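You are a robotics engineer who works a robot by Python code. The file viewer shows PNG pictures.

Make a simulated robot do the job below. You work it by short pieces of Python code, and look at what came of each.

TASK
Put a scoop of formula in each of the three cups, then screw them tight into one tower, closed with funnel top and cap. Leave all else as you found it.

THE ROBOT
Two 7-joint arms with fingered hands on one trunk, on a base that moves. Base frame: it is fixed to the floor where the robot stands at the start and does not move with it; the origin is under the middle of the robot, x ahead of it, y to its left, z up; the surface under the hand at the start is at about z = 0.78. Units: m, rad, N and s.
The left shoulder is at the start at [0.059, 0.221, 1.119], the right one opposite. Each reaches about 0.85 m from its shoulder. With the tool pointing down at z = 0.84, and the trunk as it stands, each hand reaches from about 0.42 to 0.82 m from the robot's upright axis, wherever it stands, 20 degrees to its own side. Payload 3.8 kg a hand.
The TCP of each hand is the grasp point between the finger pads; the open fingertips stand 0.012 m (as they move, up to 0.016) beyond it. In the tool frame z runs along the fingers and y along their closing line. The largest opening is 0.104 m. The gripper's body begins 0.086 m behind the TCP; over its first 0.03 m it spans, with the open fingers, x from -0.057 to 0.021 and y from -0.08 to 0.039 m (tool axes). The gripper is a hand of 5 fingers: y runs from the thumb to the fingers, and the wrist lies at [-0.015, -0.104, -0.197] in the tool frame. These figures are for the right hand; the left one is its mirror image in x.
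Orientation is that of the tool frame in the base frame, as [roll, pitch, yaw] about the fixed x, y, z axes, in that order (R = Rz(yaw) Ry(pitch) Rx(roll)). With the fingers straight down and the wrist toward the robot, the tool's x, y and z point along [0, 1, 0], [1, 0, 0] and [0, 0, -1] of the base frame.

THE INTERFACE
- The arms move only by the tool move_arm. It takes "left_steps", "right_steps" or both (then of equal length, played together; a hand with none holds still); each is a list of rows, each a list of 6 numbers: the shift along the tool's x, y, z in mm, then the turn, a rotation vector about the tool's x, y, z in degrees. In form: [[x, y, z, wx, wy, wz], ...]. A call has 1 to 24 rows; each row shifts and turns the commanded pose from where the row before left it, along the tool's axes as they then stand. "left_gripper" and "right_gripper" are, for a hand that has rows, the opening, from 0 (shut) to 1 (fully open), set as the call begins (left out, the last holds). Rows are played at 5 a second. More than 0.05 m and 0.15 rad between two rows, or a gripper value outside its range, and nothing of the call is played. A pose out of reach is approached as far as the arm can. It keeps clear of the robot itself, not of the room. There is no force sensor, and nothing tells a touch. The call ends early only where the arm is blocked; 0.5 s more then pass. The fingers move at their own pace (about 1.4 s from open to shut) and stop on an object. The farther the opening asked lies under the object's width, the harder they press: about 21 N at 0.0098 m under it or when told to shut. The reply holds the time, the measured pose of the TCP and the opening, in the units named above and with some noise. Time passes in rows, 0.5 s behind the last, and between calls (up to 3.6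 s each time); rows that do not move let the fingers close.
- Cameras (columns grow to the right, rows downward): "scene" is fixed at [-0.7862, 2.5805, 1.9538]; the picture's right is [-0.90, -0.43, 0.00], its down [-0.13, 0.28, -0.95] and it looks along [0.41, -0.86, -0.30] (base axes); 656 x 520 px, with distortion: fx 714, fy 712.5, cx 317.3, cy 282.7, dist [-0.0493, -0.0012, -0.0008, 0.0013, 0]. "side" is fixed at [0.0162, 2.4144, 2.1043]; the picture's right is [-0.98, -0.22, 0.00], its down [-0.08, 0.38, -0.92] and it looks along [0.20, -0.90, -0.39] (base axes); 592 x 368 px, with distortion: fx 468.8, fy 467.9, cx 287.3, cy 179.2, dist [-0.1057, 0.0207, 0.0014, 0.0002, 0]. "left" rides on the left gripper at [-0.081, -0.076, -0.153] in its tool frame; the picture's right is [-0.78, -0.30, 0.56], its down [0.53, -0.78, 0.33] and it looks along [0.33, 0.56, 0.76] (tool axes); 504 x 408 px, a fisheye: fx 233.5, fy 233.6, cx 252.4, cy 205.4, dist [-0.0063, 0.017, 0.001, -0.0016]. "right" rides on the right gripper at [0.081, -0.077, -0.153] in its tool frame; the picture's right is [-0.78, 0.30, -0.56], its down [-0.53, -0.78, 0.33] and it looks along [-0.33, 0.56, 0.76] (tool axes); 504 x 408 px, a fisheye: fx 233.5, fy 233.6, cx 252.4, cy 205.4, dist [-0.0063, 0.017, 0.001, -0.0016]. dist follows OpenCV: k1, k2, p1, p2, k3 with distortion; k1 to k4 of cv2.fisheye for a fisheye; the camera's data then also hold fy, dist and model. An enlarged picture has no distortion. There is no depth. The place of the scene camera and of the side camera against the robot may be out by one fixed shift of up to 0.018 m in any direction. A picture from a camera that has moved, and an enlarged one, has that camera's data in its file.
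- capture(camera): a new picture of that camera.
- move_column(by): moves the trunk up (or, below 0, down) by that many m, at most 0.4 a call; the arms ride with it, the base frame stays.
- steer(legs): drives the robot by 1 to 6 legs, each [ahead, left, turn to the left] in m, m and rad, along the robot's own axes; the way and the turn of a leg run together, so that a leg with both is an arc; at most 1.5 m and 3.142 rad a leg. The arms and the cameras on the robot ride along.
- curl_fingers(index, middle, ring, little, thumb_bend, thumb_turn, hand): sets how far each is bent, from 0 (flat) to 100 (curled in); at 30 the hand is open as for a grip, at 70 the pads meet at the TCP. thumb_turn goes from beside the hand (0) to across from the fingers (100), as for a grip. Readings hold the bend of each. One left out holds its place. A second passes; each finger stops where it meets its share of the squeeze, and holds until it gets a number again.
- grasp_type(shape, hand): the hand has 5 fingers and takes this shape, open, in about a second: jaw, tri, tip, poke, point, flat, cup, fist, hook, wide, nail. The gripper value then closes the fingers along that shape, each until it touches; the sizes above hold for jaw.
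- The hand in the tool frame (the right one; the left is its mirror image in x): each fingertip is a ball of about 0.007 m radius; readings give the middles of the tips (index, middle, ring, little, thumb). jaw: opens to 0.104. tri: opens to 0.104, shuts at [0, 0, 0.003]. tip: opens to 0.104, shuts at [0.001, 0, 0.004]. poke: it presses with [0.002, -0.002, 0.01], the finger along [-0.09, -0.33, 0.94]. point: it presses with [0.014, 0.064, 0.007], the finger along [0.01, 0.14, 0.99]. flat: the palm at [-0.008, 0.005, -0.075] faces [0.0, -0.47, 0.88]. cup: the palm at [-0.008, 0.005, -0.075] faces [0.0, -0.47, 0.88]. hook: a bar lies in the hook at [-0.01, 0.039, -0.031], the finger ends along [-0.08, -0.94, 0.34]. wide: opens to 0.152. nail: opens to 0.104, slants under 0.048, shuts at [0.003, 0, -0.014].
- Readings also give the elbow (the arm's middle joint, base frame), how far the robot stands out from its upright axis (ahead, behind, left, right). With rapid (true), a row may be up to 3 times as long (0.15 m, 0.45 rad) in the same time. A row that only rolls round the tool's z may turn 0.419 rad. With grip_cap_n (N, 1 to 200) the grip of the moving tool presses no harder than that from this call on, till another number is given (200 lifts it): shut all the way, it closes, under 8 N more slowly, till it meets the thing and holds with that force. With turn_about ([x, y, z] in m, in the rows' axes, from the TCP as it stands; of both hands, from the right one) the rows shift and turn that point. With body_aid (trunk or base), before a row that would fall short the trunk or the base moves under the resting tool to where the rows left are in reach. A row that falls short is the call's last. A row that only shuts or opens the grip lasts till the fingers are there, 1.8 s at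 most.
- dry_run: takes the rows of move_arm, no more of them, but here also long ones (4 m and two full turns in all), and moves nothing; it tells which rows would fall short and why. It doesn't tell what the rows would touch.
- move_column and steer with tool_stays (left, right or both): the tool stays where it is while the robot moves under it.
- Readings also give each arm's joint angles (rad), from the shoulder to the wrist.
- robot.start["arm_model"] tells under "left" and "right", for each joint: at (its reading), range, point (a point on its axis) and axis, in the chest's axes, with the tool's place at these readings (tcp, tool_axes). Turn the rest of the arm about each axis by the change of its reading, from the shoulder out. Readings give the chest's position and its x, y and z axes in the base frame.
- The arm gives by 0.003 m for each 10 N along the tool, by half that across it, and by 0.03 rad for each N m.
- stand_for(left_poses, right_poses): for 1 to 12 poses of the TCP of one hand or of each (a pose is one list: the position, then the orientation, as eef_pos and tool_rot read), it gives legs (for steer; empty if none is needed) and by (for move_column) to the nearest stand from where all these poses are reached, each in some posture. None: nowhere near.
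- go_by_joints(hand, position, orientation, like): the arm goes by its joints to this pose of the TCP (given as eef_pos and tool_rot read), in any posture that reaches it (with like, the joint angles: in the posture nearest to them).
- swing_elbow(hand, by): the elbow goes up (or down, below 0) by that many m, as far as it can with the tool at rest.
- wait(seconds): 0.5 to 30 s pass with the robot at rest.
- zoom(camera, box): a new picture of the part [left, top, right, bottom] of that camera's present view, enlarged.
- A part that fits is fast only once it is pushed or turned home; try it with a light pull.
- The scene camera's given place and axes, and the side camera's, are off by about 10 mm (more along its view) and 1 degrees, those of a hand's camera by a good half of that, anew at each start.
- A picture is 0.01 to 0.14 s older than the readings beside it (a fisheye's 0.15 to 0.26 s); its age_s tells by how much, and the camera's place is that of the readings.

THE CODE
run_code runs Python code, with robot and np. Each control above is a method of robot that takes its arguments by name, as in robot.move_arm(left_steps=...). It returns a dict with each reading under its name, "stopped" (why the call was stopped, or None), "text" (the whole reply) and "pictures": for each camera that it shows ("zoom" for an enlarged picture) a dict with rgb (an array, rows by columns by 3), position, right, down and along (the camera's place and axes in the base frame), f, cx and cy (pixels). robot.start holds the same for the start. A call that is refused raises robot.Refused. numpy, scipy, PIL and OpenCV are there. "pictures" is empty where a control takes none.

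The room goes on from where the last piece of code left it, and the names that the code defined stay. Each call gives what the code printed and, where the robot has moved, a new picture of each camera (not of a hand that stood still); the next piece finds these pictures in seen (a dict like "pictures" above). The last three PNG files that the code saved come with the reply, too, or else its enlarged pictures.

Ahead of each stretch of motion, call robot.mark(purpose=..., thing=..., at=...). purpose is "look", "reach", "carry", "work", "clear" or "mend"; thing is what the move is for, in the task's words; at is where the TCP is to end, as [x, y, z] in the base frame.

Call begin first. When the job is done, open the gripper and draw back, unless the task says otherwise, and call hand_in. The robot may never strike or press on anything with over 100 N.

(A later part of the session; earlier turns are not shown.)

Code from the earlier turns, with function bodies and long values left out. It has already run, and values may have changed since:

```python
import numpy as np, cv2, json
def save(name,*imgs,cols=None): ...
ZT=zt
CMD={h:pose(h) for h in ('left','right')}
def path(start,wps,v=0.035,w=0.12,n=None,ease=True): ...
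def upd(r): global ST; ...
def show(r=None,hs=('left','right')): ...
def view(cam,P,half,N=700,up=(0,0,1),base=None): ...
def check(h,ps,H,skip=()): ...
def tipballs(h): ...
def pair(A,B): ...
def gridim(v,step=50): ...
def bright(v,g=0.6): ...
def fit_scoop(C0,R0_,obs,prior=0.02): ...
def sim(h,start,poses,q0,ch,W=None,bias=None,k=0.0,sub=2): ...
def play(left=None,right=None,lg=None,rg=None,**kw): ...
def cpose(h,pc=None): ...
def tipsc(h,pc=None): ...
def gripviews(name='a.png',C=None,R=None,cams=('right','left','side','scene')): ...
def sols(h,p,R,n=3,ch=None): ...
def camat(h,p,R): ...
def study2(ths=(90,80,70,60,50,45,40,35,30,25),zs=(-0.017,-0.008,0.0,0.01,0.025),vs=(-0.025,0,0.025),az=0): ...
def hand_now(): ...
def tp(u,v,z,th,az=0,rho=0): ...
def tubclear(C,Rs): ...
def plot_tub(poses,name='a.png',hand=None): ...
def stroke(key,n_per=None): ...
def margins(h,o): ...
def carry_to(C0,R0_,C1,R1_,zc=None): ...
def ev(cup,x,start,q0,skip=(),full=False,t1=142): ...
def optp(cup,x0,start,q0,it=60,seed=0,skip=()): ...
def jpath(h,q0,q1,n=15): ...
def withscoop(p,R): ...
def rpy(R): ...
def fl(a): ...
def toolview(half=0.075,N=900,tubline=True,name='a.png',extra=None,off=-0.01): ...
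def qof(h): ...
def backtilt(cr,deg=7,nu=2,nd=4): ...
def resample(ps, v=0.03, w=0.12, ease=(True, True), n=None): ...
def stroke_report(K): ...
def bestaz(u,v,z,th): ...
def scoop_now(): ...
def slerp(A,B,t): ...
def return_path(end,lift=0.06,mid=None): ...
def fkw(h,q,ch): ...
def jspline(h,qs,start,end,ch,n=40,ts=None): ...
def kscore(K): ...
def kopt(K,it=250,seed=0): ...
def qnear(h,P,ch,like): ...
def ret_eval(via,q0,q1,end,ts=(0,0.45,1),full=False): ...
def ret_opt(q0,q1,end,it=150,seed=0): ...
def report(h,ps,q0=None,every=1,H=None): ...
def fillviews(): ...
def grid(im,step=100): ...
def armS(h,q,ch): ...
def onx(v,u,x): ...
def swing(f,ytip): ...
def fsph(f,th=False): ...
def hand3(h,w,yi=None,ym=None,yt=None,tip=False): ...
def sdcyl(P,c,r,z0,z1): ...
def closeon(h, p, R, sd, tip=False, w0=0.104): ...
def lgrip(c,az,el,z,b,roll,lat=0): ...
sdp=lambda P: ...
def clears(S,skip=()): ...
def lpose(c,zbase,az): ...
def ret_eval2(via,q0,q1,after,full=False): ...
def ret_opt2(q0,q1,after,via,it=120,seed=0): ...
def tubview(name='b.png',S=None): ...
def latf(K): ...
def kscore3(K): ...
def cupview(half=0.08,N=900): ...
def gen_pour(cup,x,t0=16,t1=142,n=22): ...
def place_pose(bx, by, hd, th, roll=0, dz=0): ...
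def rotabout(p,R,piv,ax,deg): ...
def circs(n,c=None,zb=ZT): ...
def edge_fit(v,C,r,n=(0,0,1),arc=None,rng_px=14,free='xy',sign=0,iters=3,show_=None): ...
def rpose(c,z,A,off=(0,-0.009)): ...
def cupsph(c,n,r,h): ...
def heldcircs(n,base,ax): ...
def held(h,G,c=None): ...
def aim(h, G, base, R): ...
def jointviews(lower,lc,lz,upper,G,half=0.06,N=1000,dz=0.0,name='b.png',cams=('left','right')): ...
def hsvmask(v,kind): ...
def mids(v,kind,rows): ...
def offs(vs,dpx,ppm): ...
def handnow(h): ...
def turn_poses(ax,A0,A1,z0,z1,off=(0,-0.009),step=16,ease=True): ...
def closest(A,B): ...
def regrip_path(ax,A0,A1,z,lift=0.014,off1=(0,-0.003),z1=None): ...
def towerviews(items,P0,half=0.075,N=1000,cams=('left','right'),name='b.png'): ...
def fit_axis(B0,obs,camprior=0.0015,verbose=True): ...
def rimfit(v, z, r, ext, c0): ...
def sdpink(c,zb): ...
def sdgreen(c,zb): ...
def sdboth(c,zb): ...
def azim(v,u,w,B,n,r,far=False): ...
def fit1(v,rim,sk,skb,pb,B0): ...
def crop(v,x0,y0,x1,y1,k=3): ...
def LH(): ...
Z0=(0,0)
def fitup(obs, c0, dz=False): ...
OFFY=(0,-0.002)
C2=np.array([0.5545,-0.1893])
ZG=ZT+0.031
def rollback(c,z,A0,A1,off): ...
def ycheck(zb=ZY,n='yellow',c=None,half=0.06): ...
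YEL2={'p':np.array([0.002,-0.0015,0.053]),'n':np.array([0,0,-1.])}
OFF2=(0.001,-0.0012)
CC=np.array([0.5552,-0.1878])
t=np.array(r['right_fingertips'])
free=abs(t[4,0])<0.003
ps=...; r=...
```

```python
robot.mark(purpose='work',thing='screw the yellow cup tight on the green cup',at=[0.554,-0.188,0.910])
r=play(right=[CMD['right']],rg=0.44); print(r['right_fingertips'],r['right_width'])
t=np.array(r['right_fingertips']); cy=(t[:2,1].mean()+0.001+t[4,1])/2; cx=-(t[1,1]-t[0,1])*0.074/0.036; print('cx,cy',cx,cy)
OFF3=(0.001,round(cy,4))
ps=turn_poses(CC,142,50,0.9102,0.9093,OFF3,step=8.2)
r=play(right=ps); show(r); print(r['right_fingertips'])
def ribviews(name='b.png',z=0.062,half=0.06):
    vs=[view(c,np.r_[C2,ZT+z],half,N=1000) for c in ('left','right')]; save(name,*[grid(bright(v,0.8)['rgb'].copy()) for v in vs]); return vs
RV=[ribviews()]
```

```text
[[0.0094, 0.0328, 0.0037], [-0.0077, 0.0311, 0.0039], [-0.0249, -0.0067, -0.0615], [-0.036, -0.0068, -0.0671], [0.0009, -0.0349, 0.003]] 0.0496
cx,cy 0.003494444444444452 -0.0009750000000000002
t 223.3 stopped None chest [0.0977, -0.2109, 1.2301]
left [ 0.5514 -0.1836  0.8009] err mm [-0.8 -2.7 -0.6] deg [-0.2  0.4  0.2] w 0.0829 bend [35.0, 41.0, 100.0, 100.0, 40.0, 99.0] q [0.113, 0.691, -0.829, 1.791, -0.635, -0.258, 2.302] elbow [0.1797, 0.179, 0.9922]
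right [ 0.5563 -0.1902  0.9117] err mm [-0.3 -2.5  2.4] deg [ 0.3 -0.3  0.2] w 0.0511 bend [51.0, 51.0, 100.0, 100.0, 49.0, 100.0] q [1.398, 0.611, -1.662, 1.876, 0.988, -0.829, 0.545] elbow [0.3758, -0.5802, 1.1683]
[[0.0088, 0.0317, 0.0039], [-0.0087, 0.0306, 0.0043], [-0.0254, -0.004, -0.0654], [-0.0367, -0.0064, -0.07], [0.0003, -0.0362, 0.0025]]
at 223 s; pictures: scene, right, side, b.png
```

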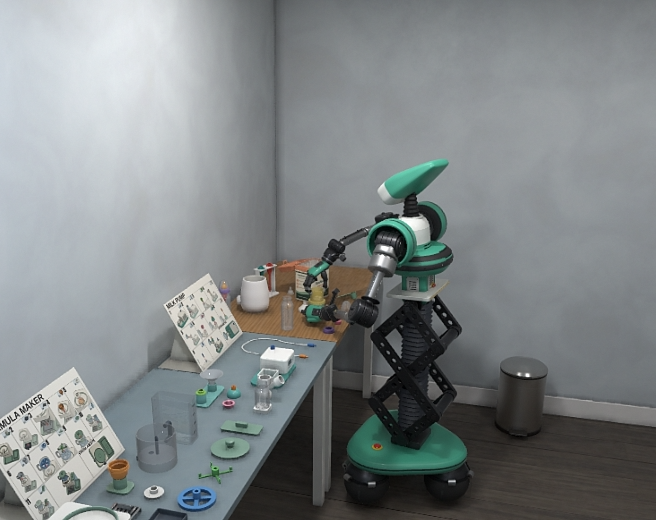

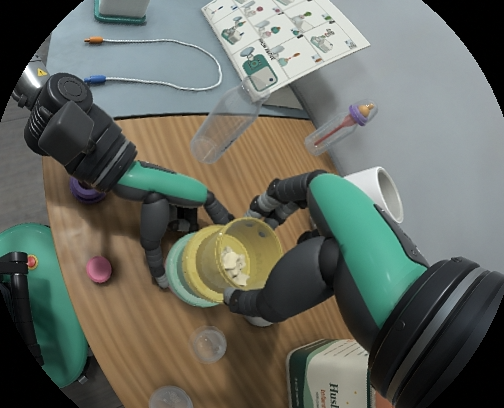

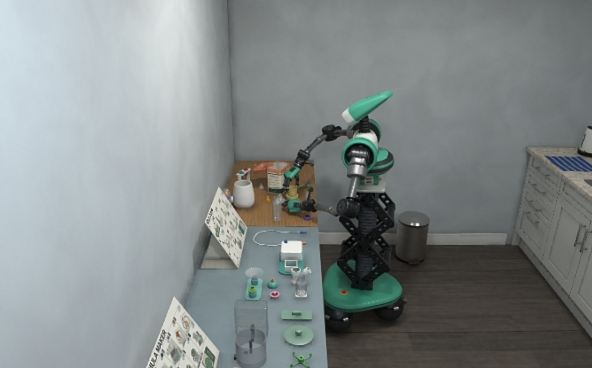

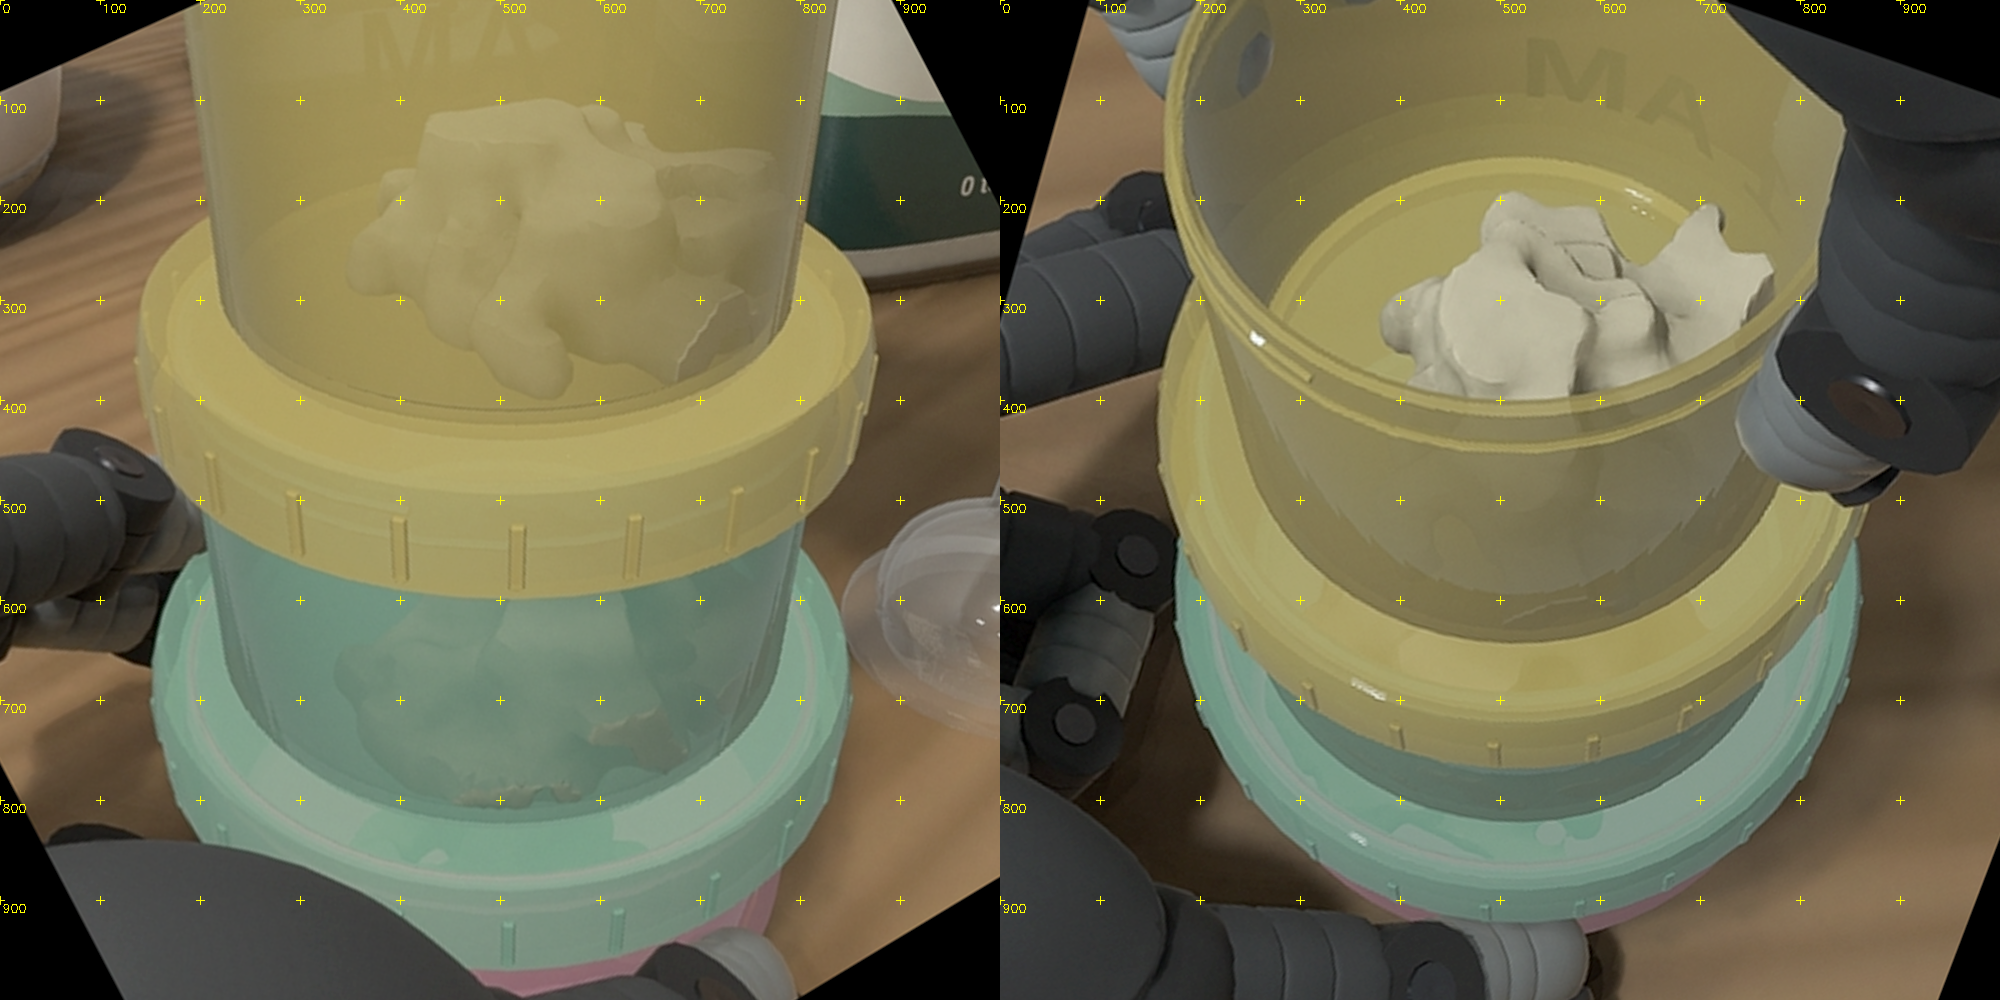

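```python
ps=turn_poses(CC,50,30,0.9093,0.9092,OFF3,step=6)
r=play(right=ps); show(r); print(r['right_fingertips'],r['left_fingertips'])
RV.append(ribviews())
```

```text
t 224.6 stopped None chest [0.0979, -0.2107, 1.23]
left [ 0.5508 -0.1821  0.8013] err mm [-1.4 -1.2 -0.2] deg [-0.2  0.6 -0.1] w 0.083 bend [35.0, 41.0, 100.0, 100.0, 40.0, 99.0] q [0.12, 0.695, -0.834, 1.791, -0.628, -0.257, 2.3] elbow [0.1777, 0.1781, 0.9911]
right [ 0.556  -0.1906  0.9117] err mm [-0.6 -2.4  2.5] deg [ 0.2 -0.3  0.4] w 0.0511 bend [51.0, 51.0, 100.0, 100.0, 49.0, 100.0] q [1.351, 0.567, -1.632, 1.937, 0.723, -1.061, 1.016] elbow [0.3803, -0.5698, 1.1505]
[[0.0088, 0.0317, 0.0039], [-0.0088, 0.0316, 0.0044], [-0.0254, -0.004, -0.0654], [-0.0367, -0.0064, -0.07], [-0.002, -0.036, 0.0032]] [[-0.0087, 0.0523, 0.0041], [0.0098, 0.0454, 0.0048], [0.0258, -0.0036, -0.066], [0.0371, -0.0043, -0.0717], [-0.0006, -0.0433, 0.0047]]
at 225 s; pictures: scene, right, side, b.png
```

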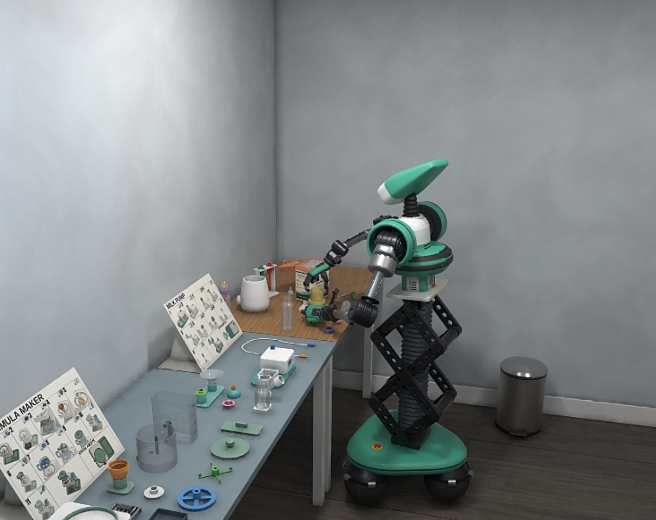

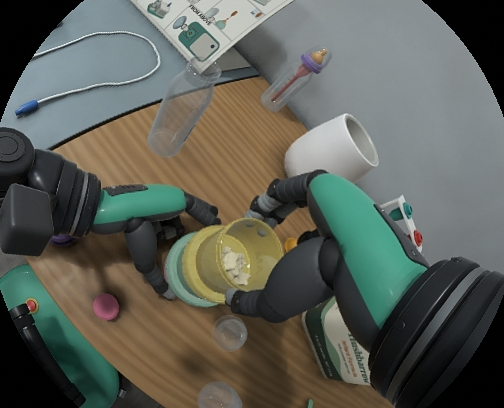

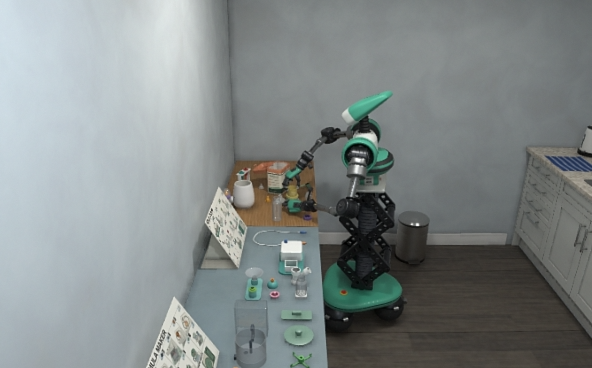

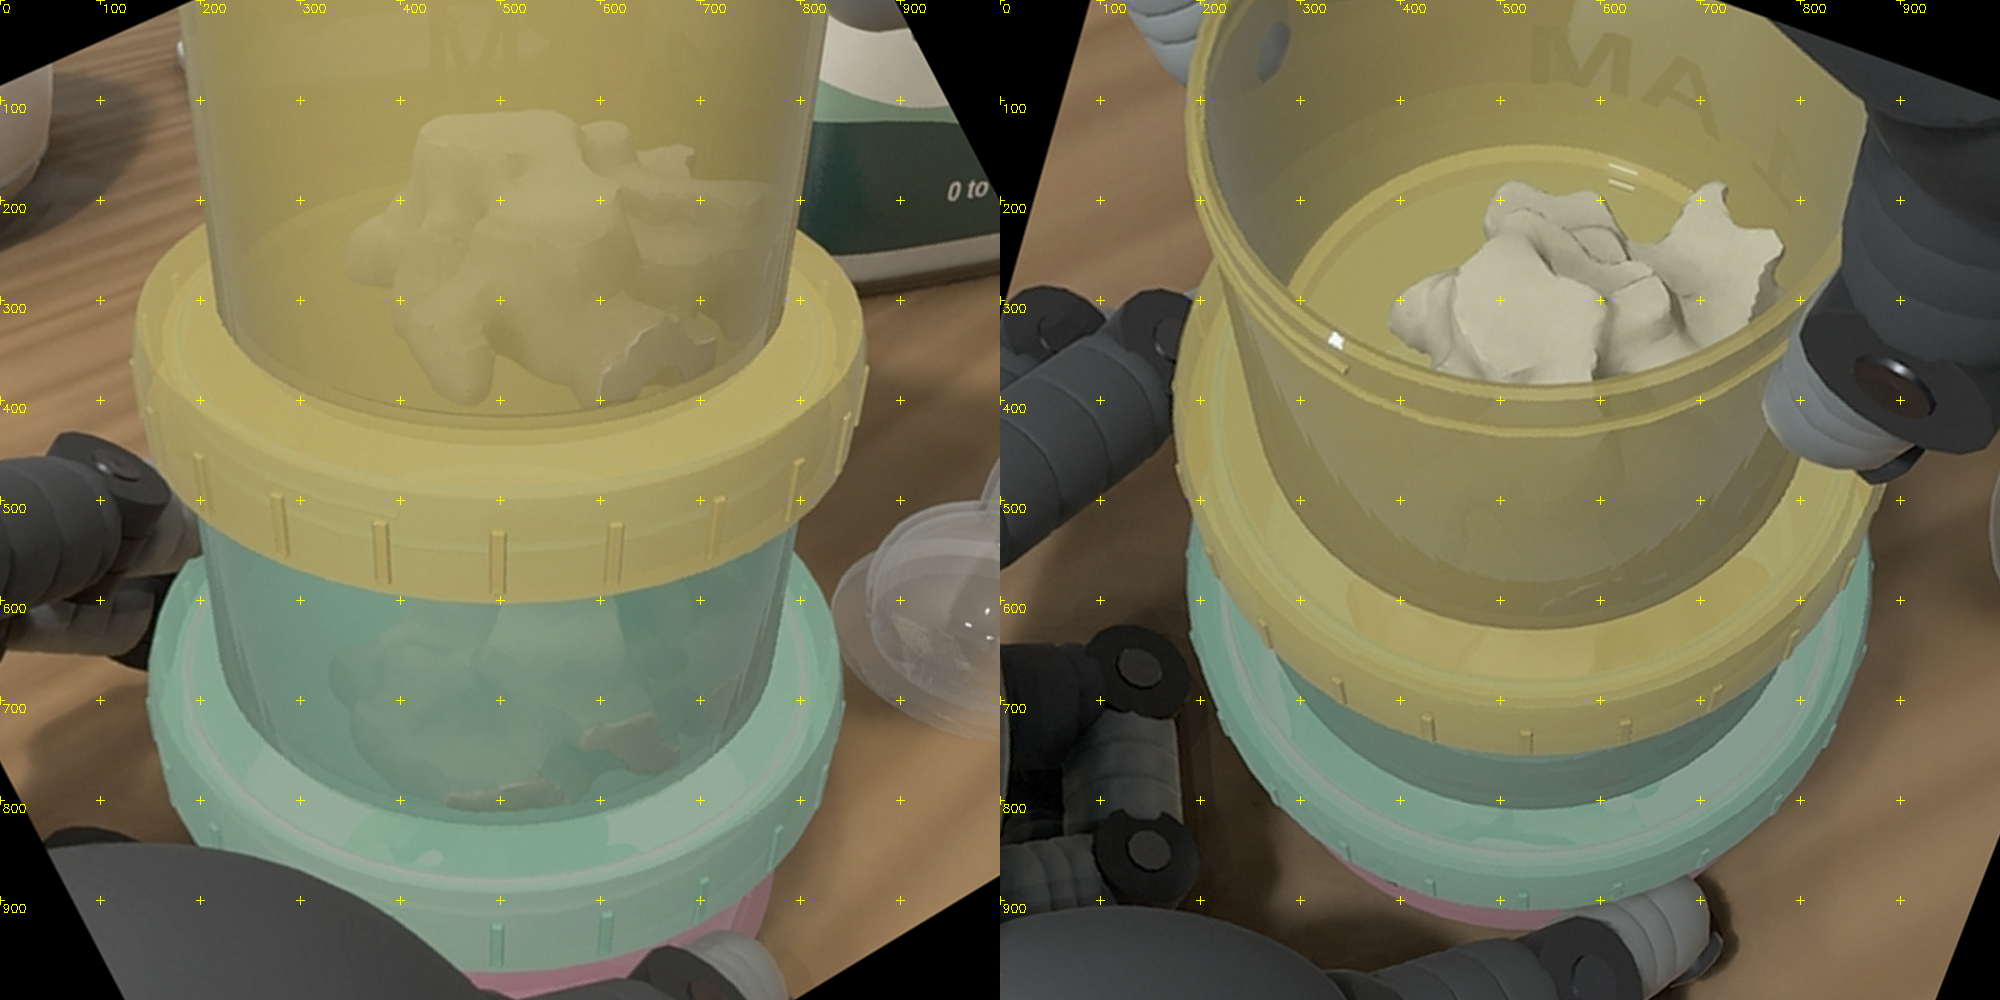

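```python
ps=turn_poses(CC,30,16,0.9092,0.9094,OFF3,step=6)
r=play(right=ps); show(r); print(r['right_fingertips'],r['left_fingertips'])
RV.append(ribviews())
```

```text
t 225.9 stopped None chest [0.0975, -0.2108, 1.2301]
left [ 0.5501 -0.182   0.802 ] err mm [-2.1 -1.1  0.5] deg [-0.1  0.4 -0.3] w 0.082 bend [35.0, 41.0, 100.0, 100.0, 40.0, 99.0] q [0.124, 0.702, -0.838, 1.794, -0.625, -0.255, 2.299] elbow [0.1777, 0.1811, 0.9909]
right [ 0.5535 -0.1927  0.9123] err mm [-2.9 -4.2  2.9] deg [ 0.2 -0.1  0.7] w 0.0507 bend [51.0, 52.0, 100.0, 100.0, 49.0, 100.0] q [1.312, 0.515, -1.604, 1.944, 0.627, -1.248, 1.26] elbow [0.3835, -0.5564, 1.1423]
[[0.0088, 0.0317, 0.0039], [-0.0081, 0.03, 0.0039], [-0.0254, -0.004, -0.0654], [-0.0367, -0.0064, -0.07], [-0.002, -0.036, 0.0032]] [[-0.0093, 0.0519, 0.005], [0.0086, 0.0431, 0.0048], [0.0258, -0.0036, -0.066], [0.0371, -0.0043, -0.0717], [0.0009, -0.0413, 0.0035]]
at 226 s; pictures: scene, right, side, b.png
```

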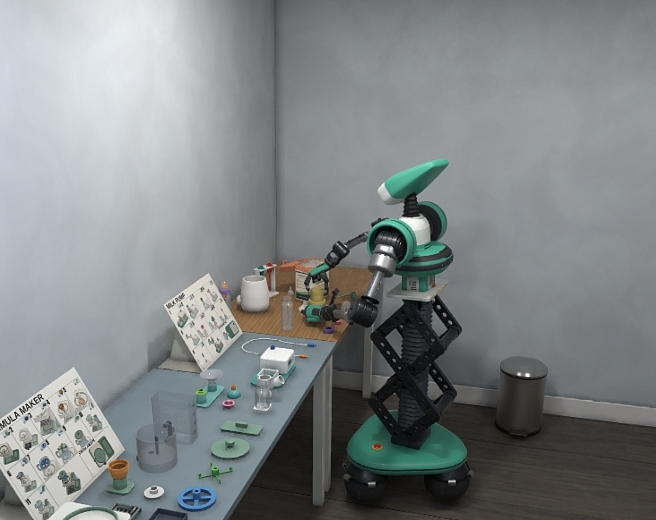

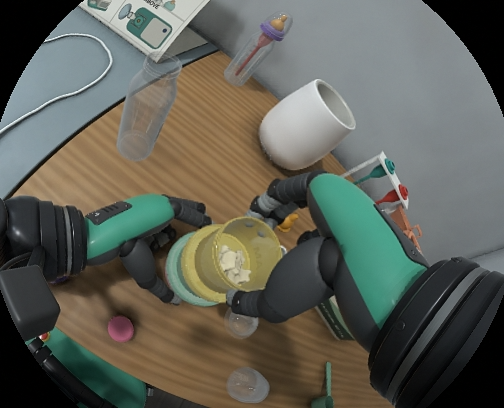

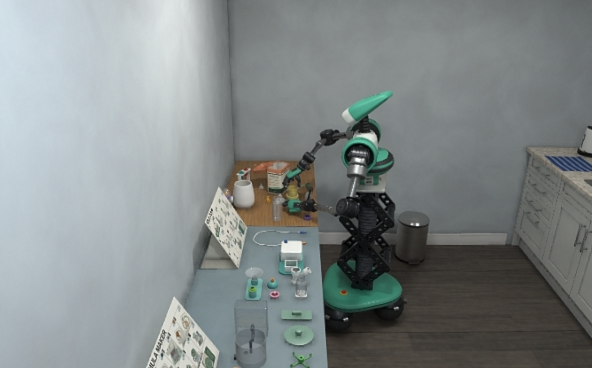

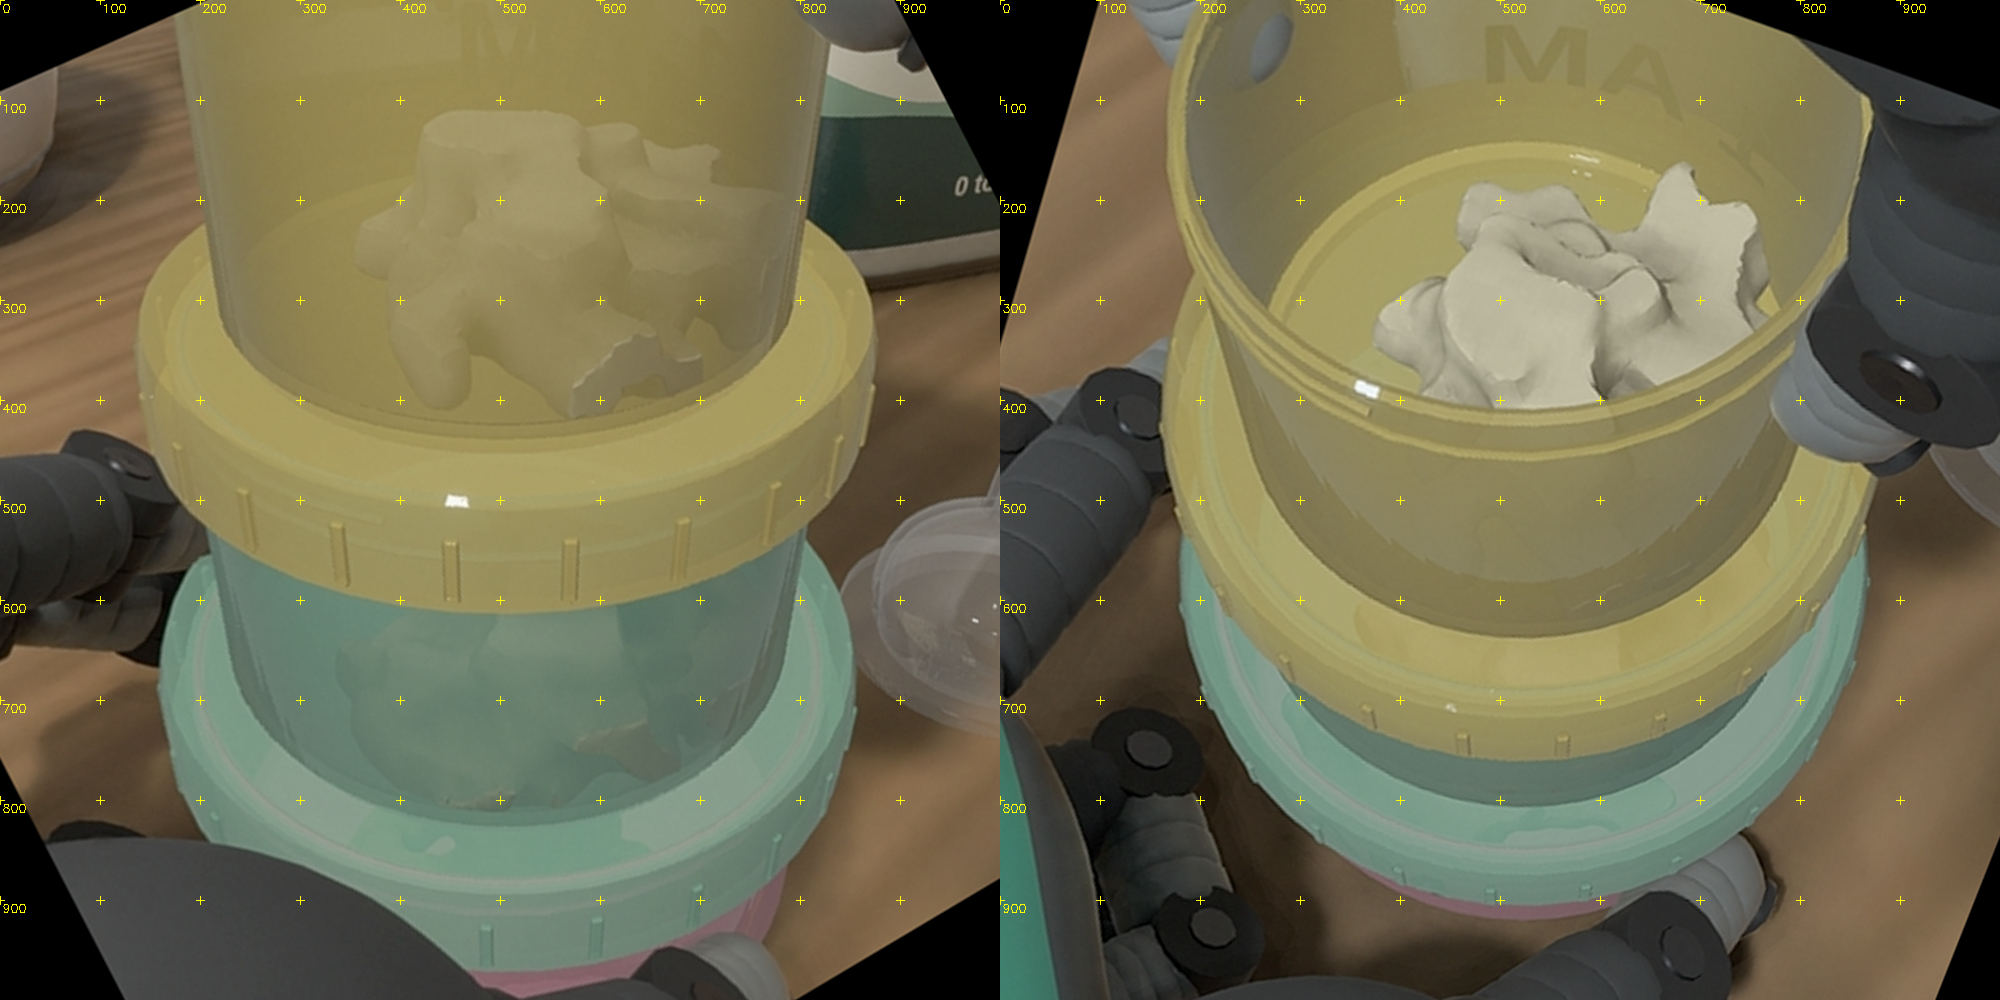

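```python
ps=turn_poses(CC,16,2,0.9097,0.9102,OFF3,step=6)
r=play(right=ps); show(r); print(r['right_fingertips'],r['left_fingertips'])
RV.append(ribviews())
```

```text
t 227.2 stopped None chest [0.0965, -0.2097, 1.2299]
left [ 0.5512 -0.1788  0.8033] err mm [-1.   2.1  1.8] deg [-0.1  0.3 -0. ] w 0.0807 bend [36.0, 41.0, 100.0, 100.0, 40.0, 99.0] q [0.122, 0.705, -0.834, 1.799, -0.623, -0.26, 2.3] elbow [0.1799, 0.1789, 0.9929]
right [ 0.555  -0.1926  0.9132] err mm [-1.2 -3.8  3. ] deg [ 0.1 -0.1  0.3] w 0.0483 bend [51.0, 55.0, 100.0, 100.0, 52.0, 100.0] q [1.304, 0.438, -1.597, 1.922, 0.585, -1.447, 1.492] elbow [0.3916, -0.5348, 1.136]
[[0.0078, 0.0325, 0.0041], [-0.0088, 0.0273, 0.0029], [-0.0254, -0.004, -0.0654], [-0.0367, -0.0064, -0.07], [0.0001, -0.0353, 0.0028]] [[-0.0085, 0.052, 0.0048], [0.007, 0.0449, 0.0043], [0.0258, -0.0036, -0.066], [0.0371, -0.0043, -0.0717], [-0.0007, -0.0416, 0.004]]
at 227 s; pictures: scene, right, side, b.png
```

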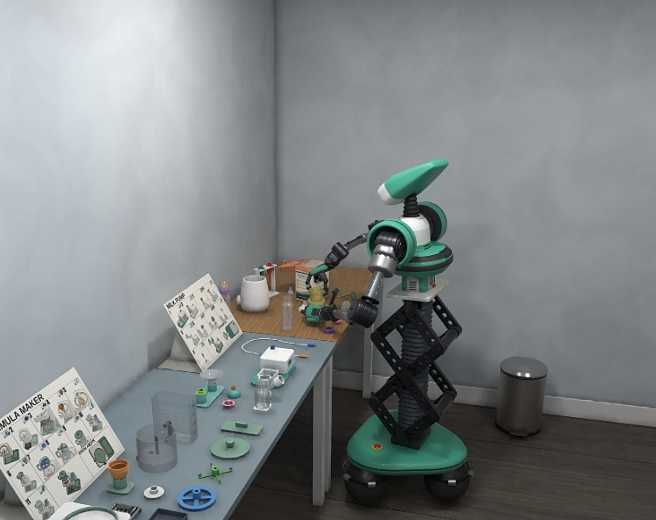

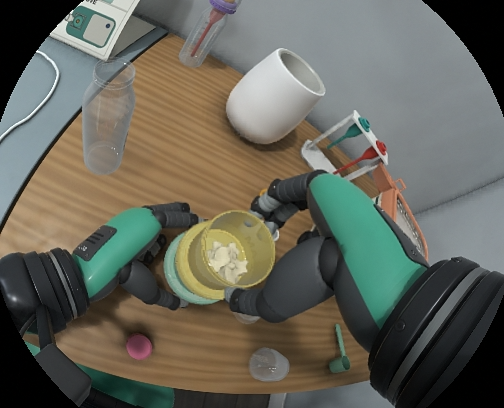

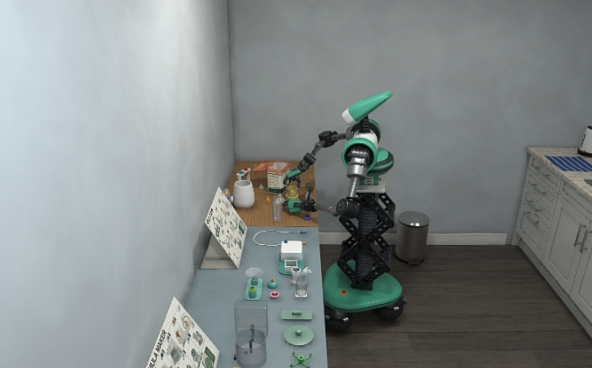

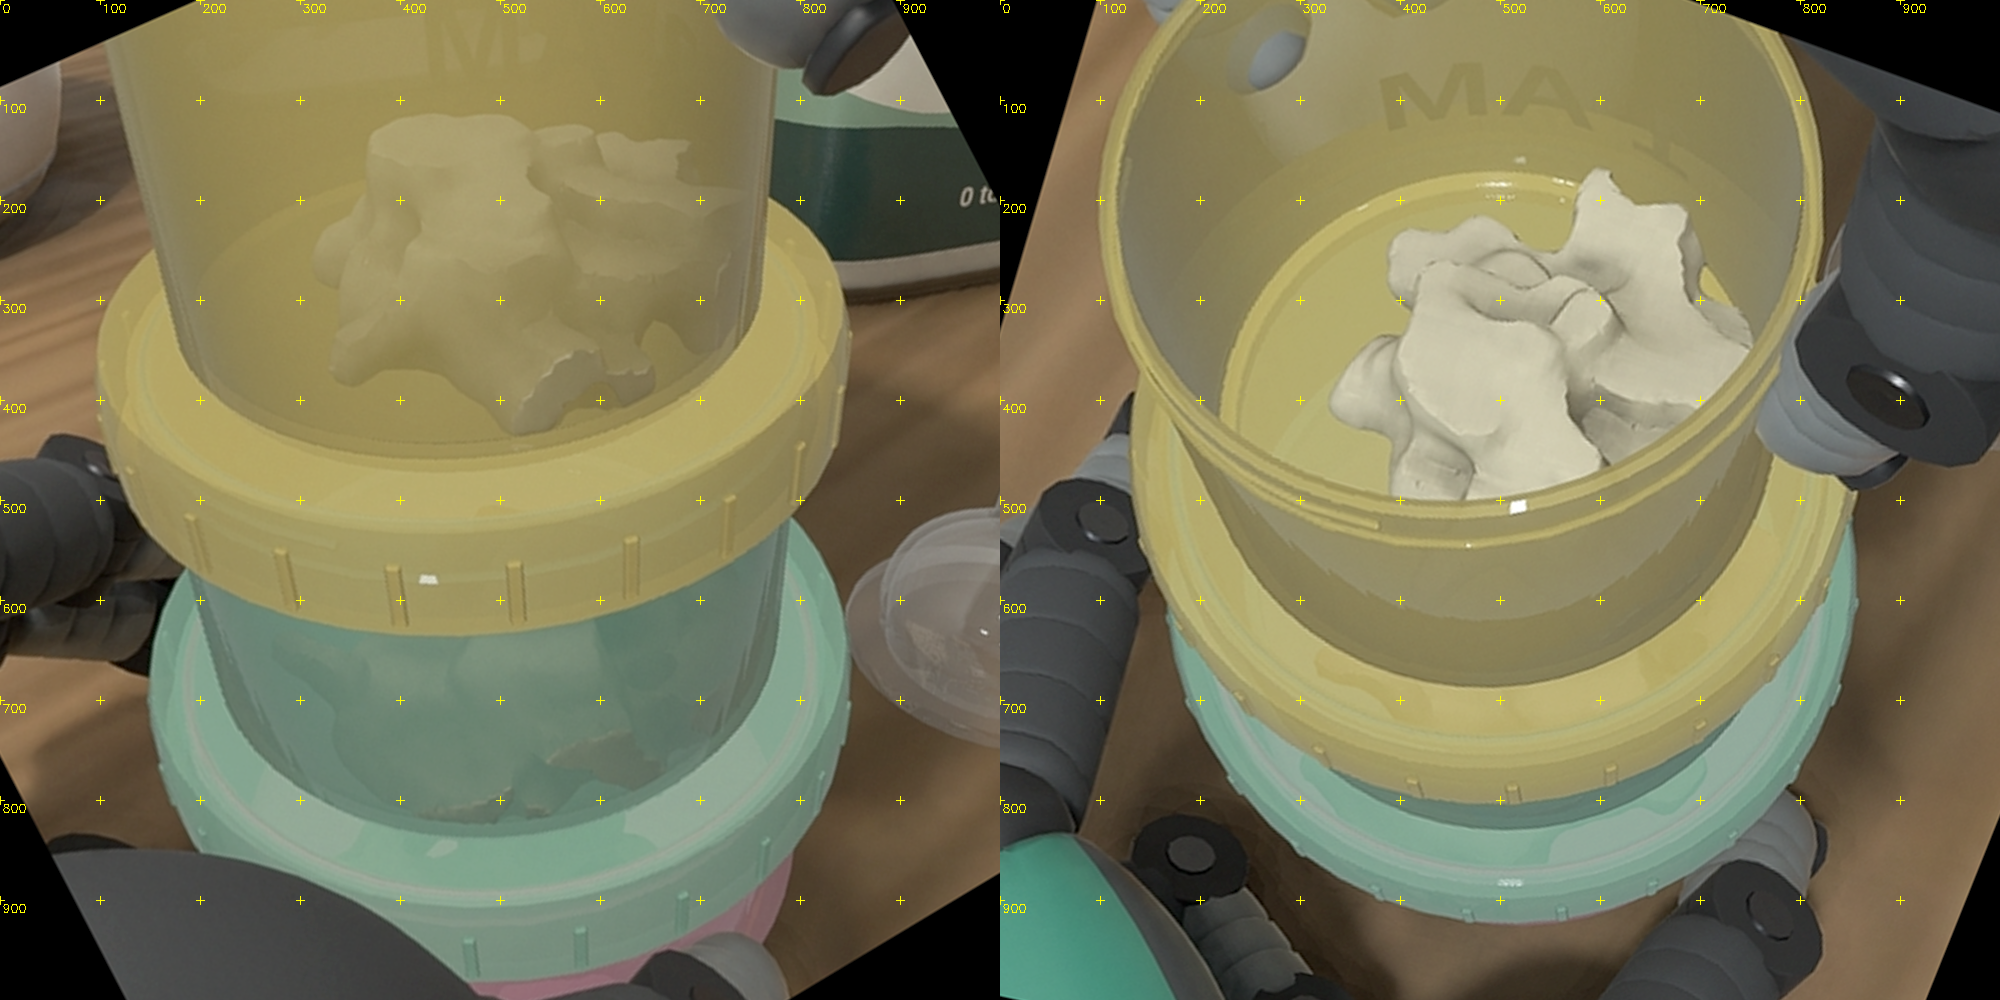

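```python
robot.mark(purpose='mend',thing='yellow cup slid in the fingertips: take it lower, at its shoulder, for the last twist',at=[0.555,-0.188,0.882])
ps=[CMD['right']]+path(CMD['right'],[rpose(CC+[0,0.001],0.926,14,Z0),rpose(CC+[0,0.001],0.942,42,Z0)],v=0.02,w=0.14)
r=play(right=ps,rg=0.9); show(r)
r=robot.grasp_type(shape='jaw',hand='right'); upd(r); show(r); print(r['right_fingertips'],r['left_fingertips'])
```

```text
t 230.2 stopped None chest [0.0963, -0.2095, 1.2306]
left [ 0.5508 -0.1822  0.8017] err mm [-1.4 -1.3  0.2] deg [0.  0.2 0.3] w 0.0812 bend [36.0, 41.0, 100.0, 100.0, 40.0, 99.0] q [0.11, 0.688, -0.824, 1.791, -0.642, -0.258, 2.3] elbow [0.1777, 0.1779, 0.9925]
right [ 0.5557 -0.1886  0.9428] err mm [ 0.5 -1.8  0.8] deg [-0.2 -0.3 -0.2] w 0.093 bend [34.0, 34.0, 95.0, 96.0, 34.0, 98.0] q [1.401, 0.606, -1.583, 1.946, 0.918, -0.993, 0.733] elbow [0.3777, -0.5801, 1.1678]
t 231.1 stopped None chest [0.0963, -0.2095, 1.2306]
left [ 0.5508 -0.1822  0.8017] err mm [-1.4 -1.3  0.2] deg [0.  0.2 0.3] w 0.0812 bend [36.0, 41.0, 100.0, 100.0, 40.0, 99.0] q [0.11, 0.688, -0.824, 1.791, -0.642, -0.26, 2.3] elbow [0.1777, 0.1779, 0.9925]
right [ 0.5557 -0.1889  0.9425] err mm [ 0.5 -2.1  0.5] deg [-0.2 -0.3 -0.2] w 0.0966 bend [32.0, 30.0, 37.0, 43.0, 34.0, 98.0] q [1.401, 0.606, -1.583, 1.946, 0.918, -0.993, 0.735] elbow [0.3777, -0.5801, 1.1678]
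[[0.0059, 0.0553, 0.0037], [-0.0108, 0.0583, 0.0038], [-0.0297, 0.0499, 0.0023], [-0.0429, 0.0459, -0.0138], [0.0004, -0.0598, 0.0007]] [[-0.0093, 0.0511, 0.0041], [0.007, 0.0449, 0.0043], [0.0258, -0.0036, -0.066], [0.0371, -0.0043, -0.0717], [-0.0001, -0.0426, 0.0044]]
at 231 s; pictures: scene, right, side
```

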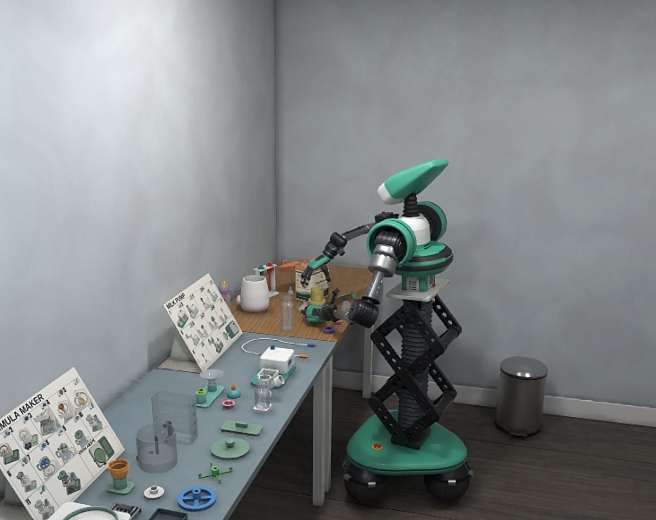

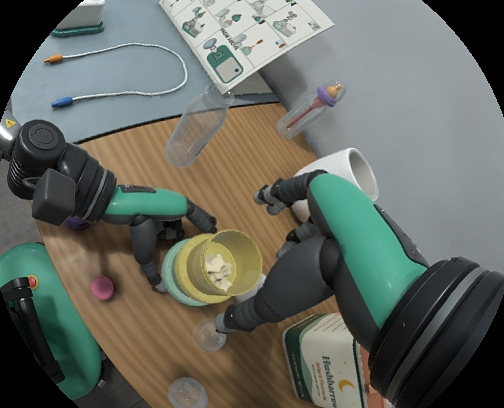

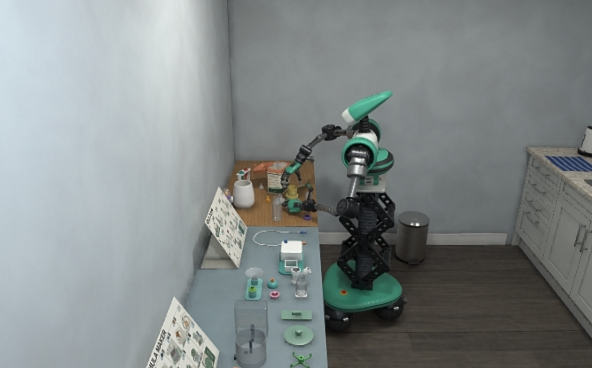

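```python
ZY=ZT+0.078
vsA=towerviews([('pink',C2,ZT),('green',C2,ZG),('yellow',C2,ZY)],np.r_[C2,ZT+0.085],half=0.085)
RV.append(ribviews('a.png'))
```

```text
at 235 s; pictures: b.png, a.png
```

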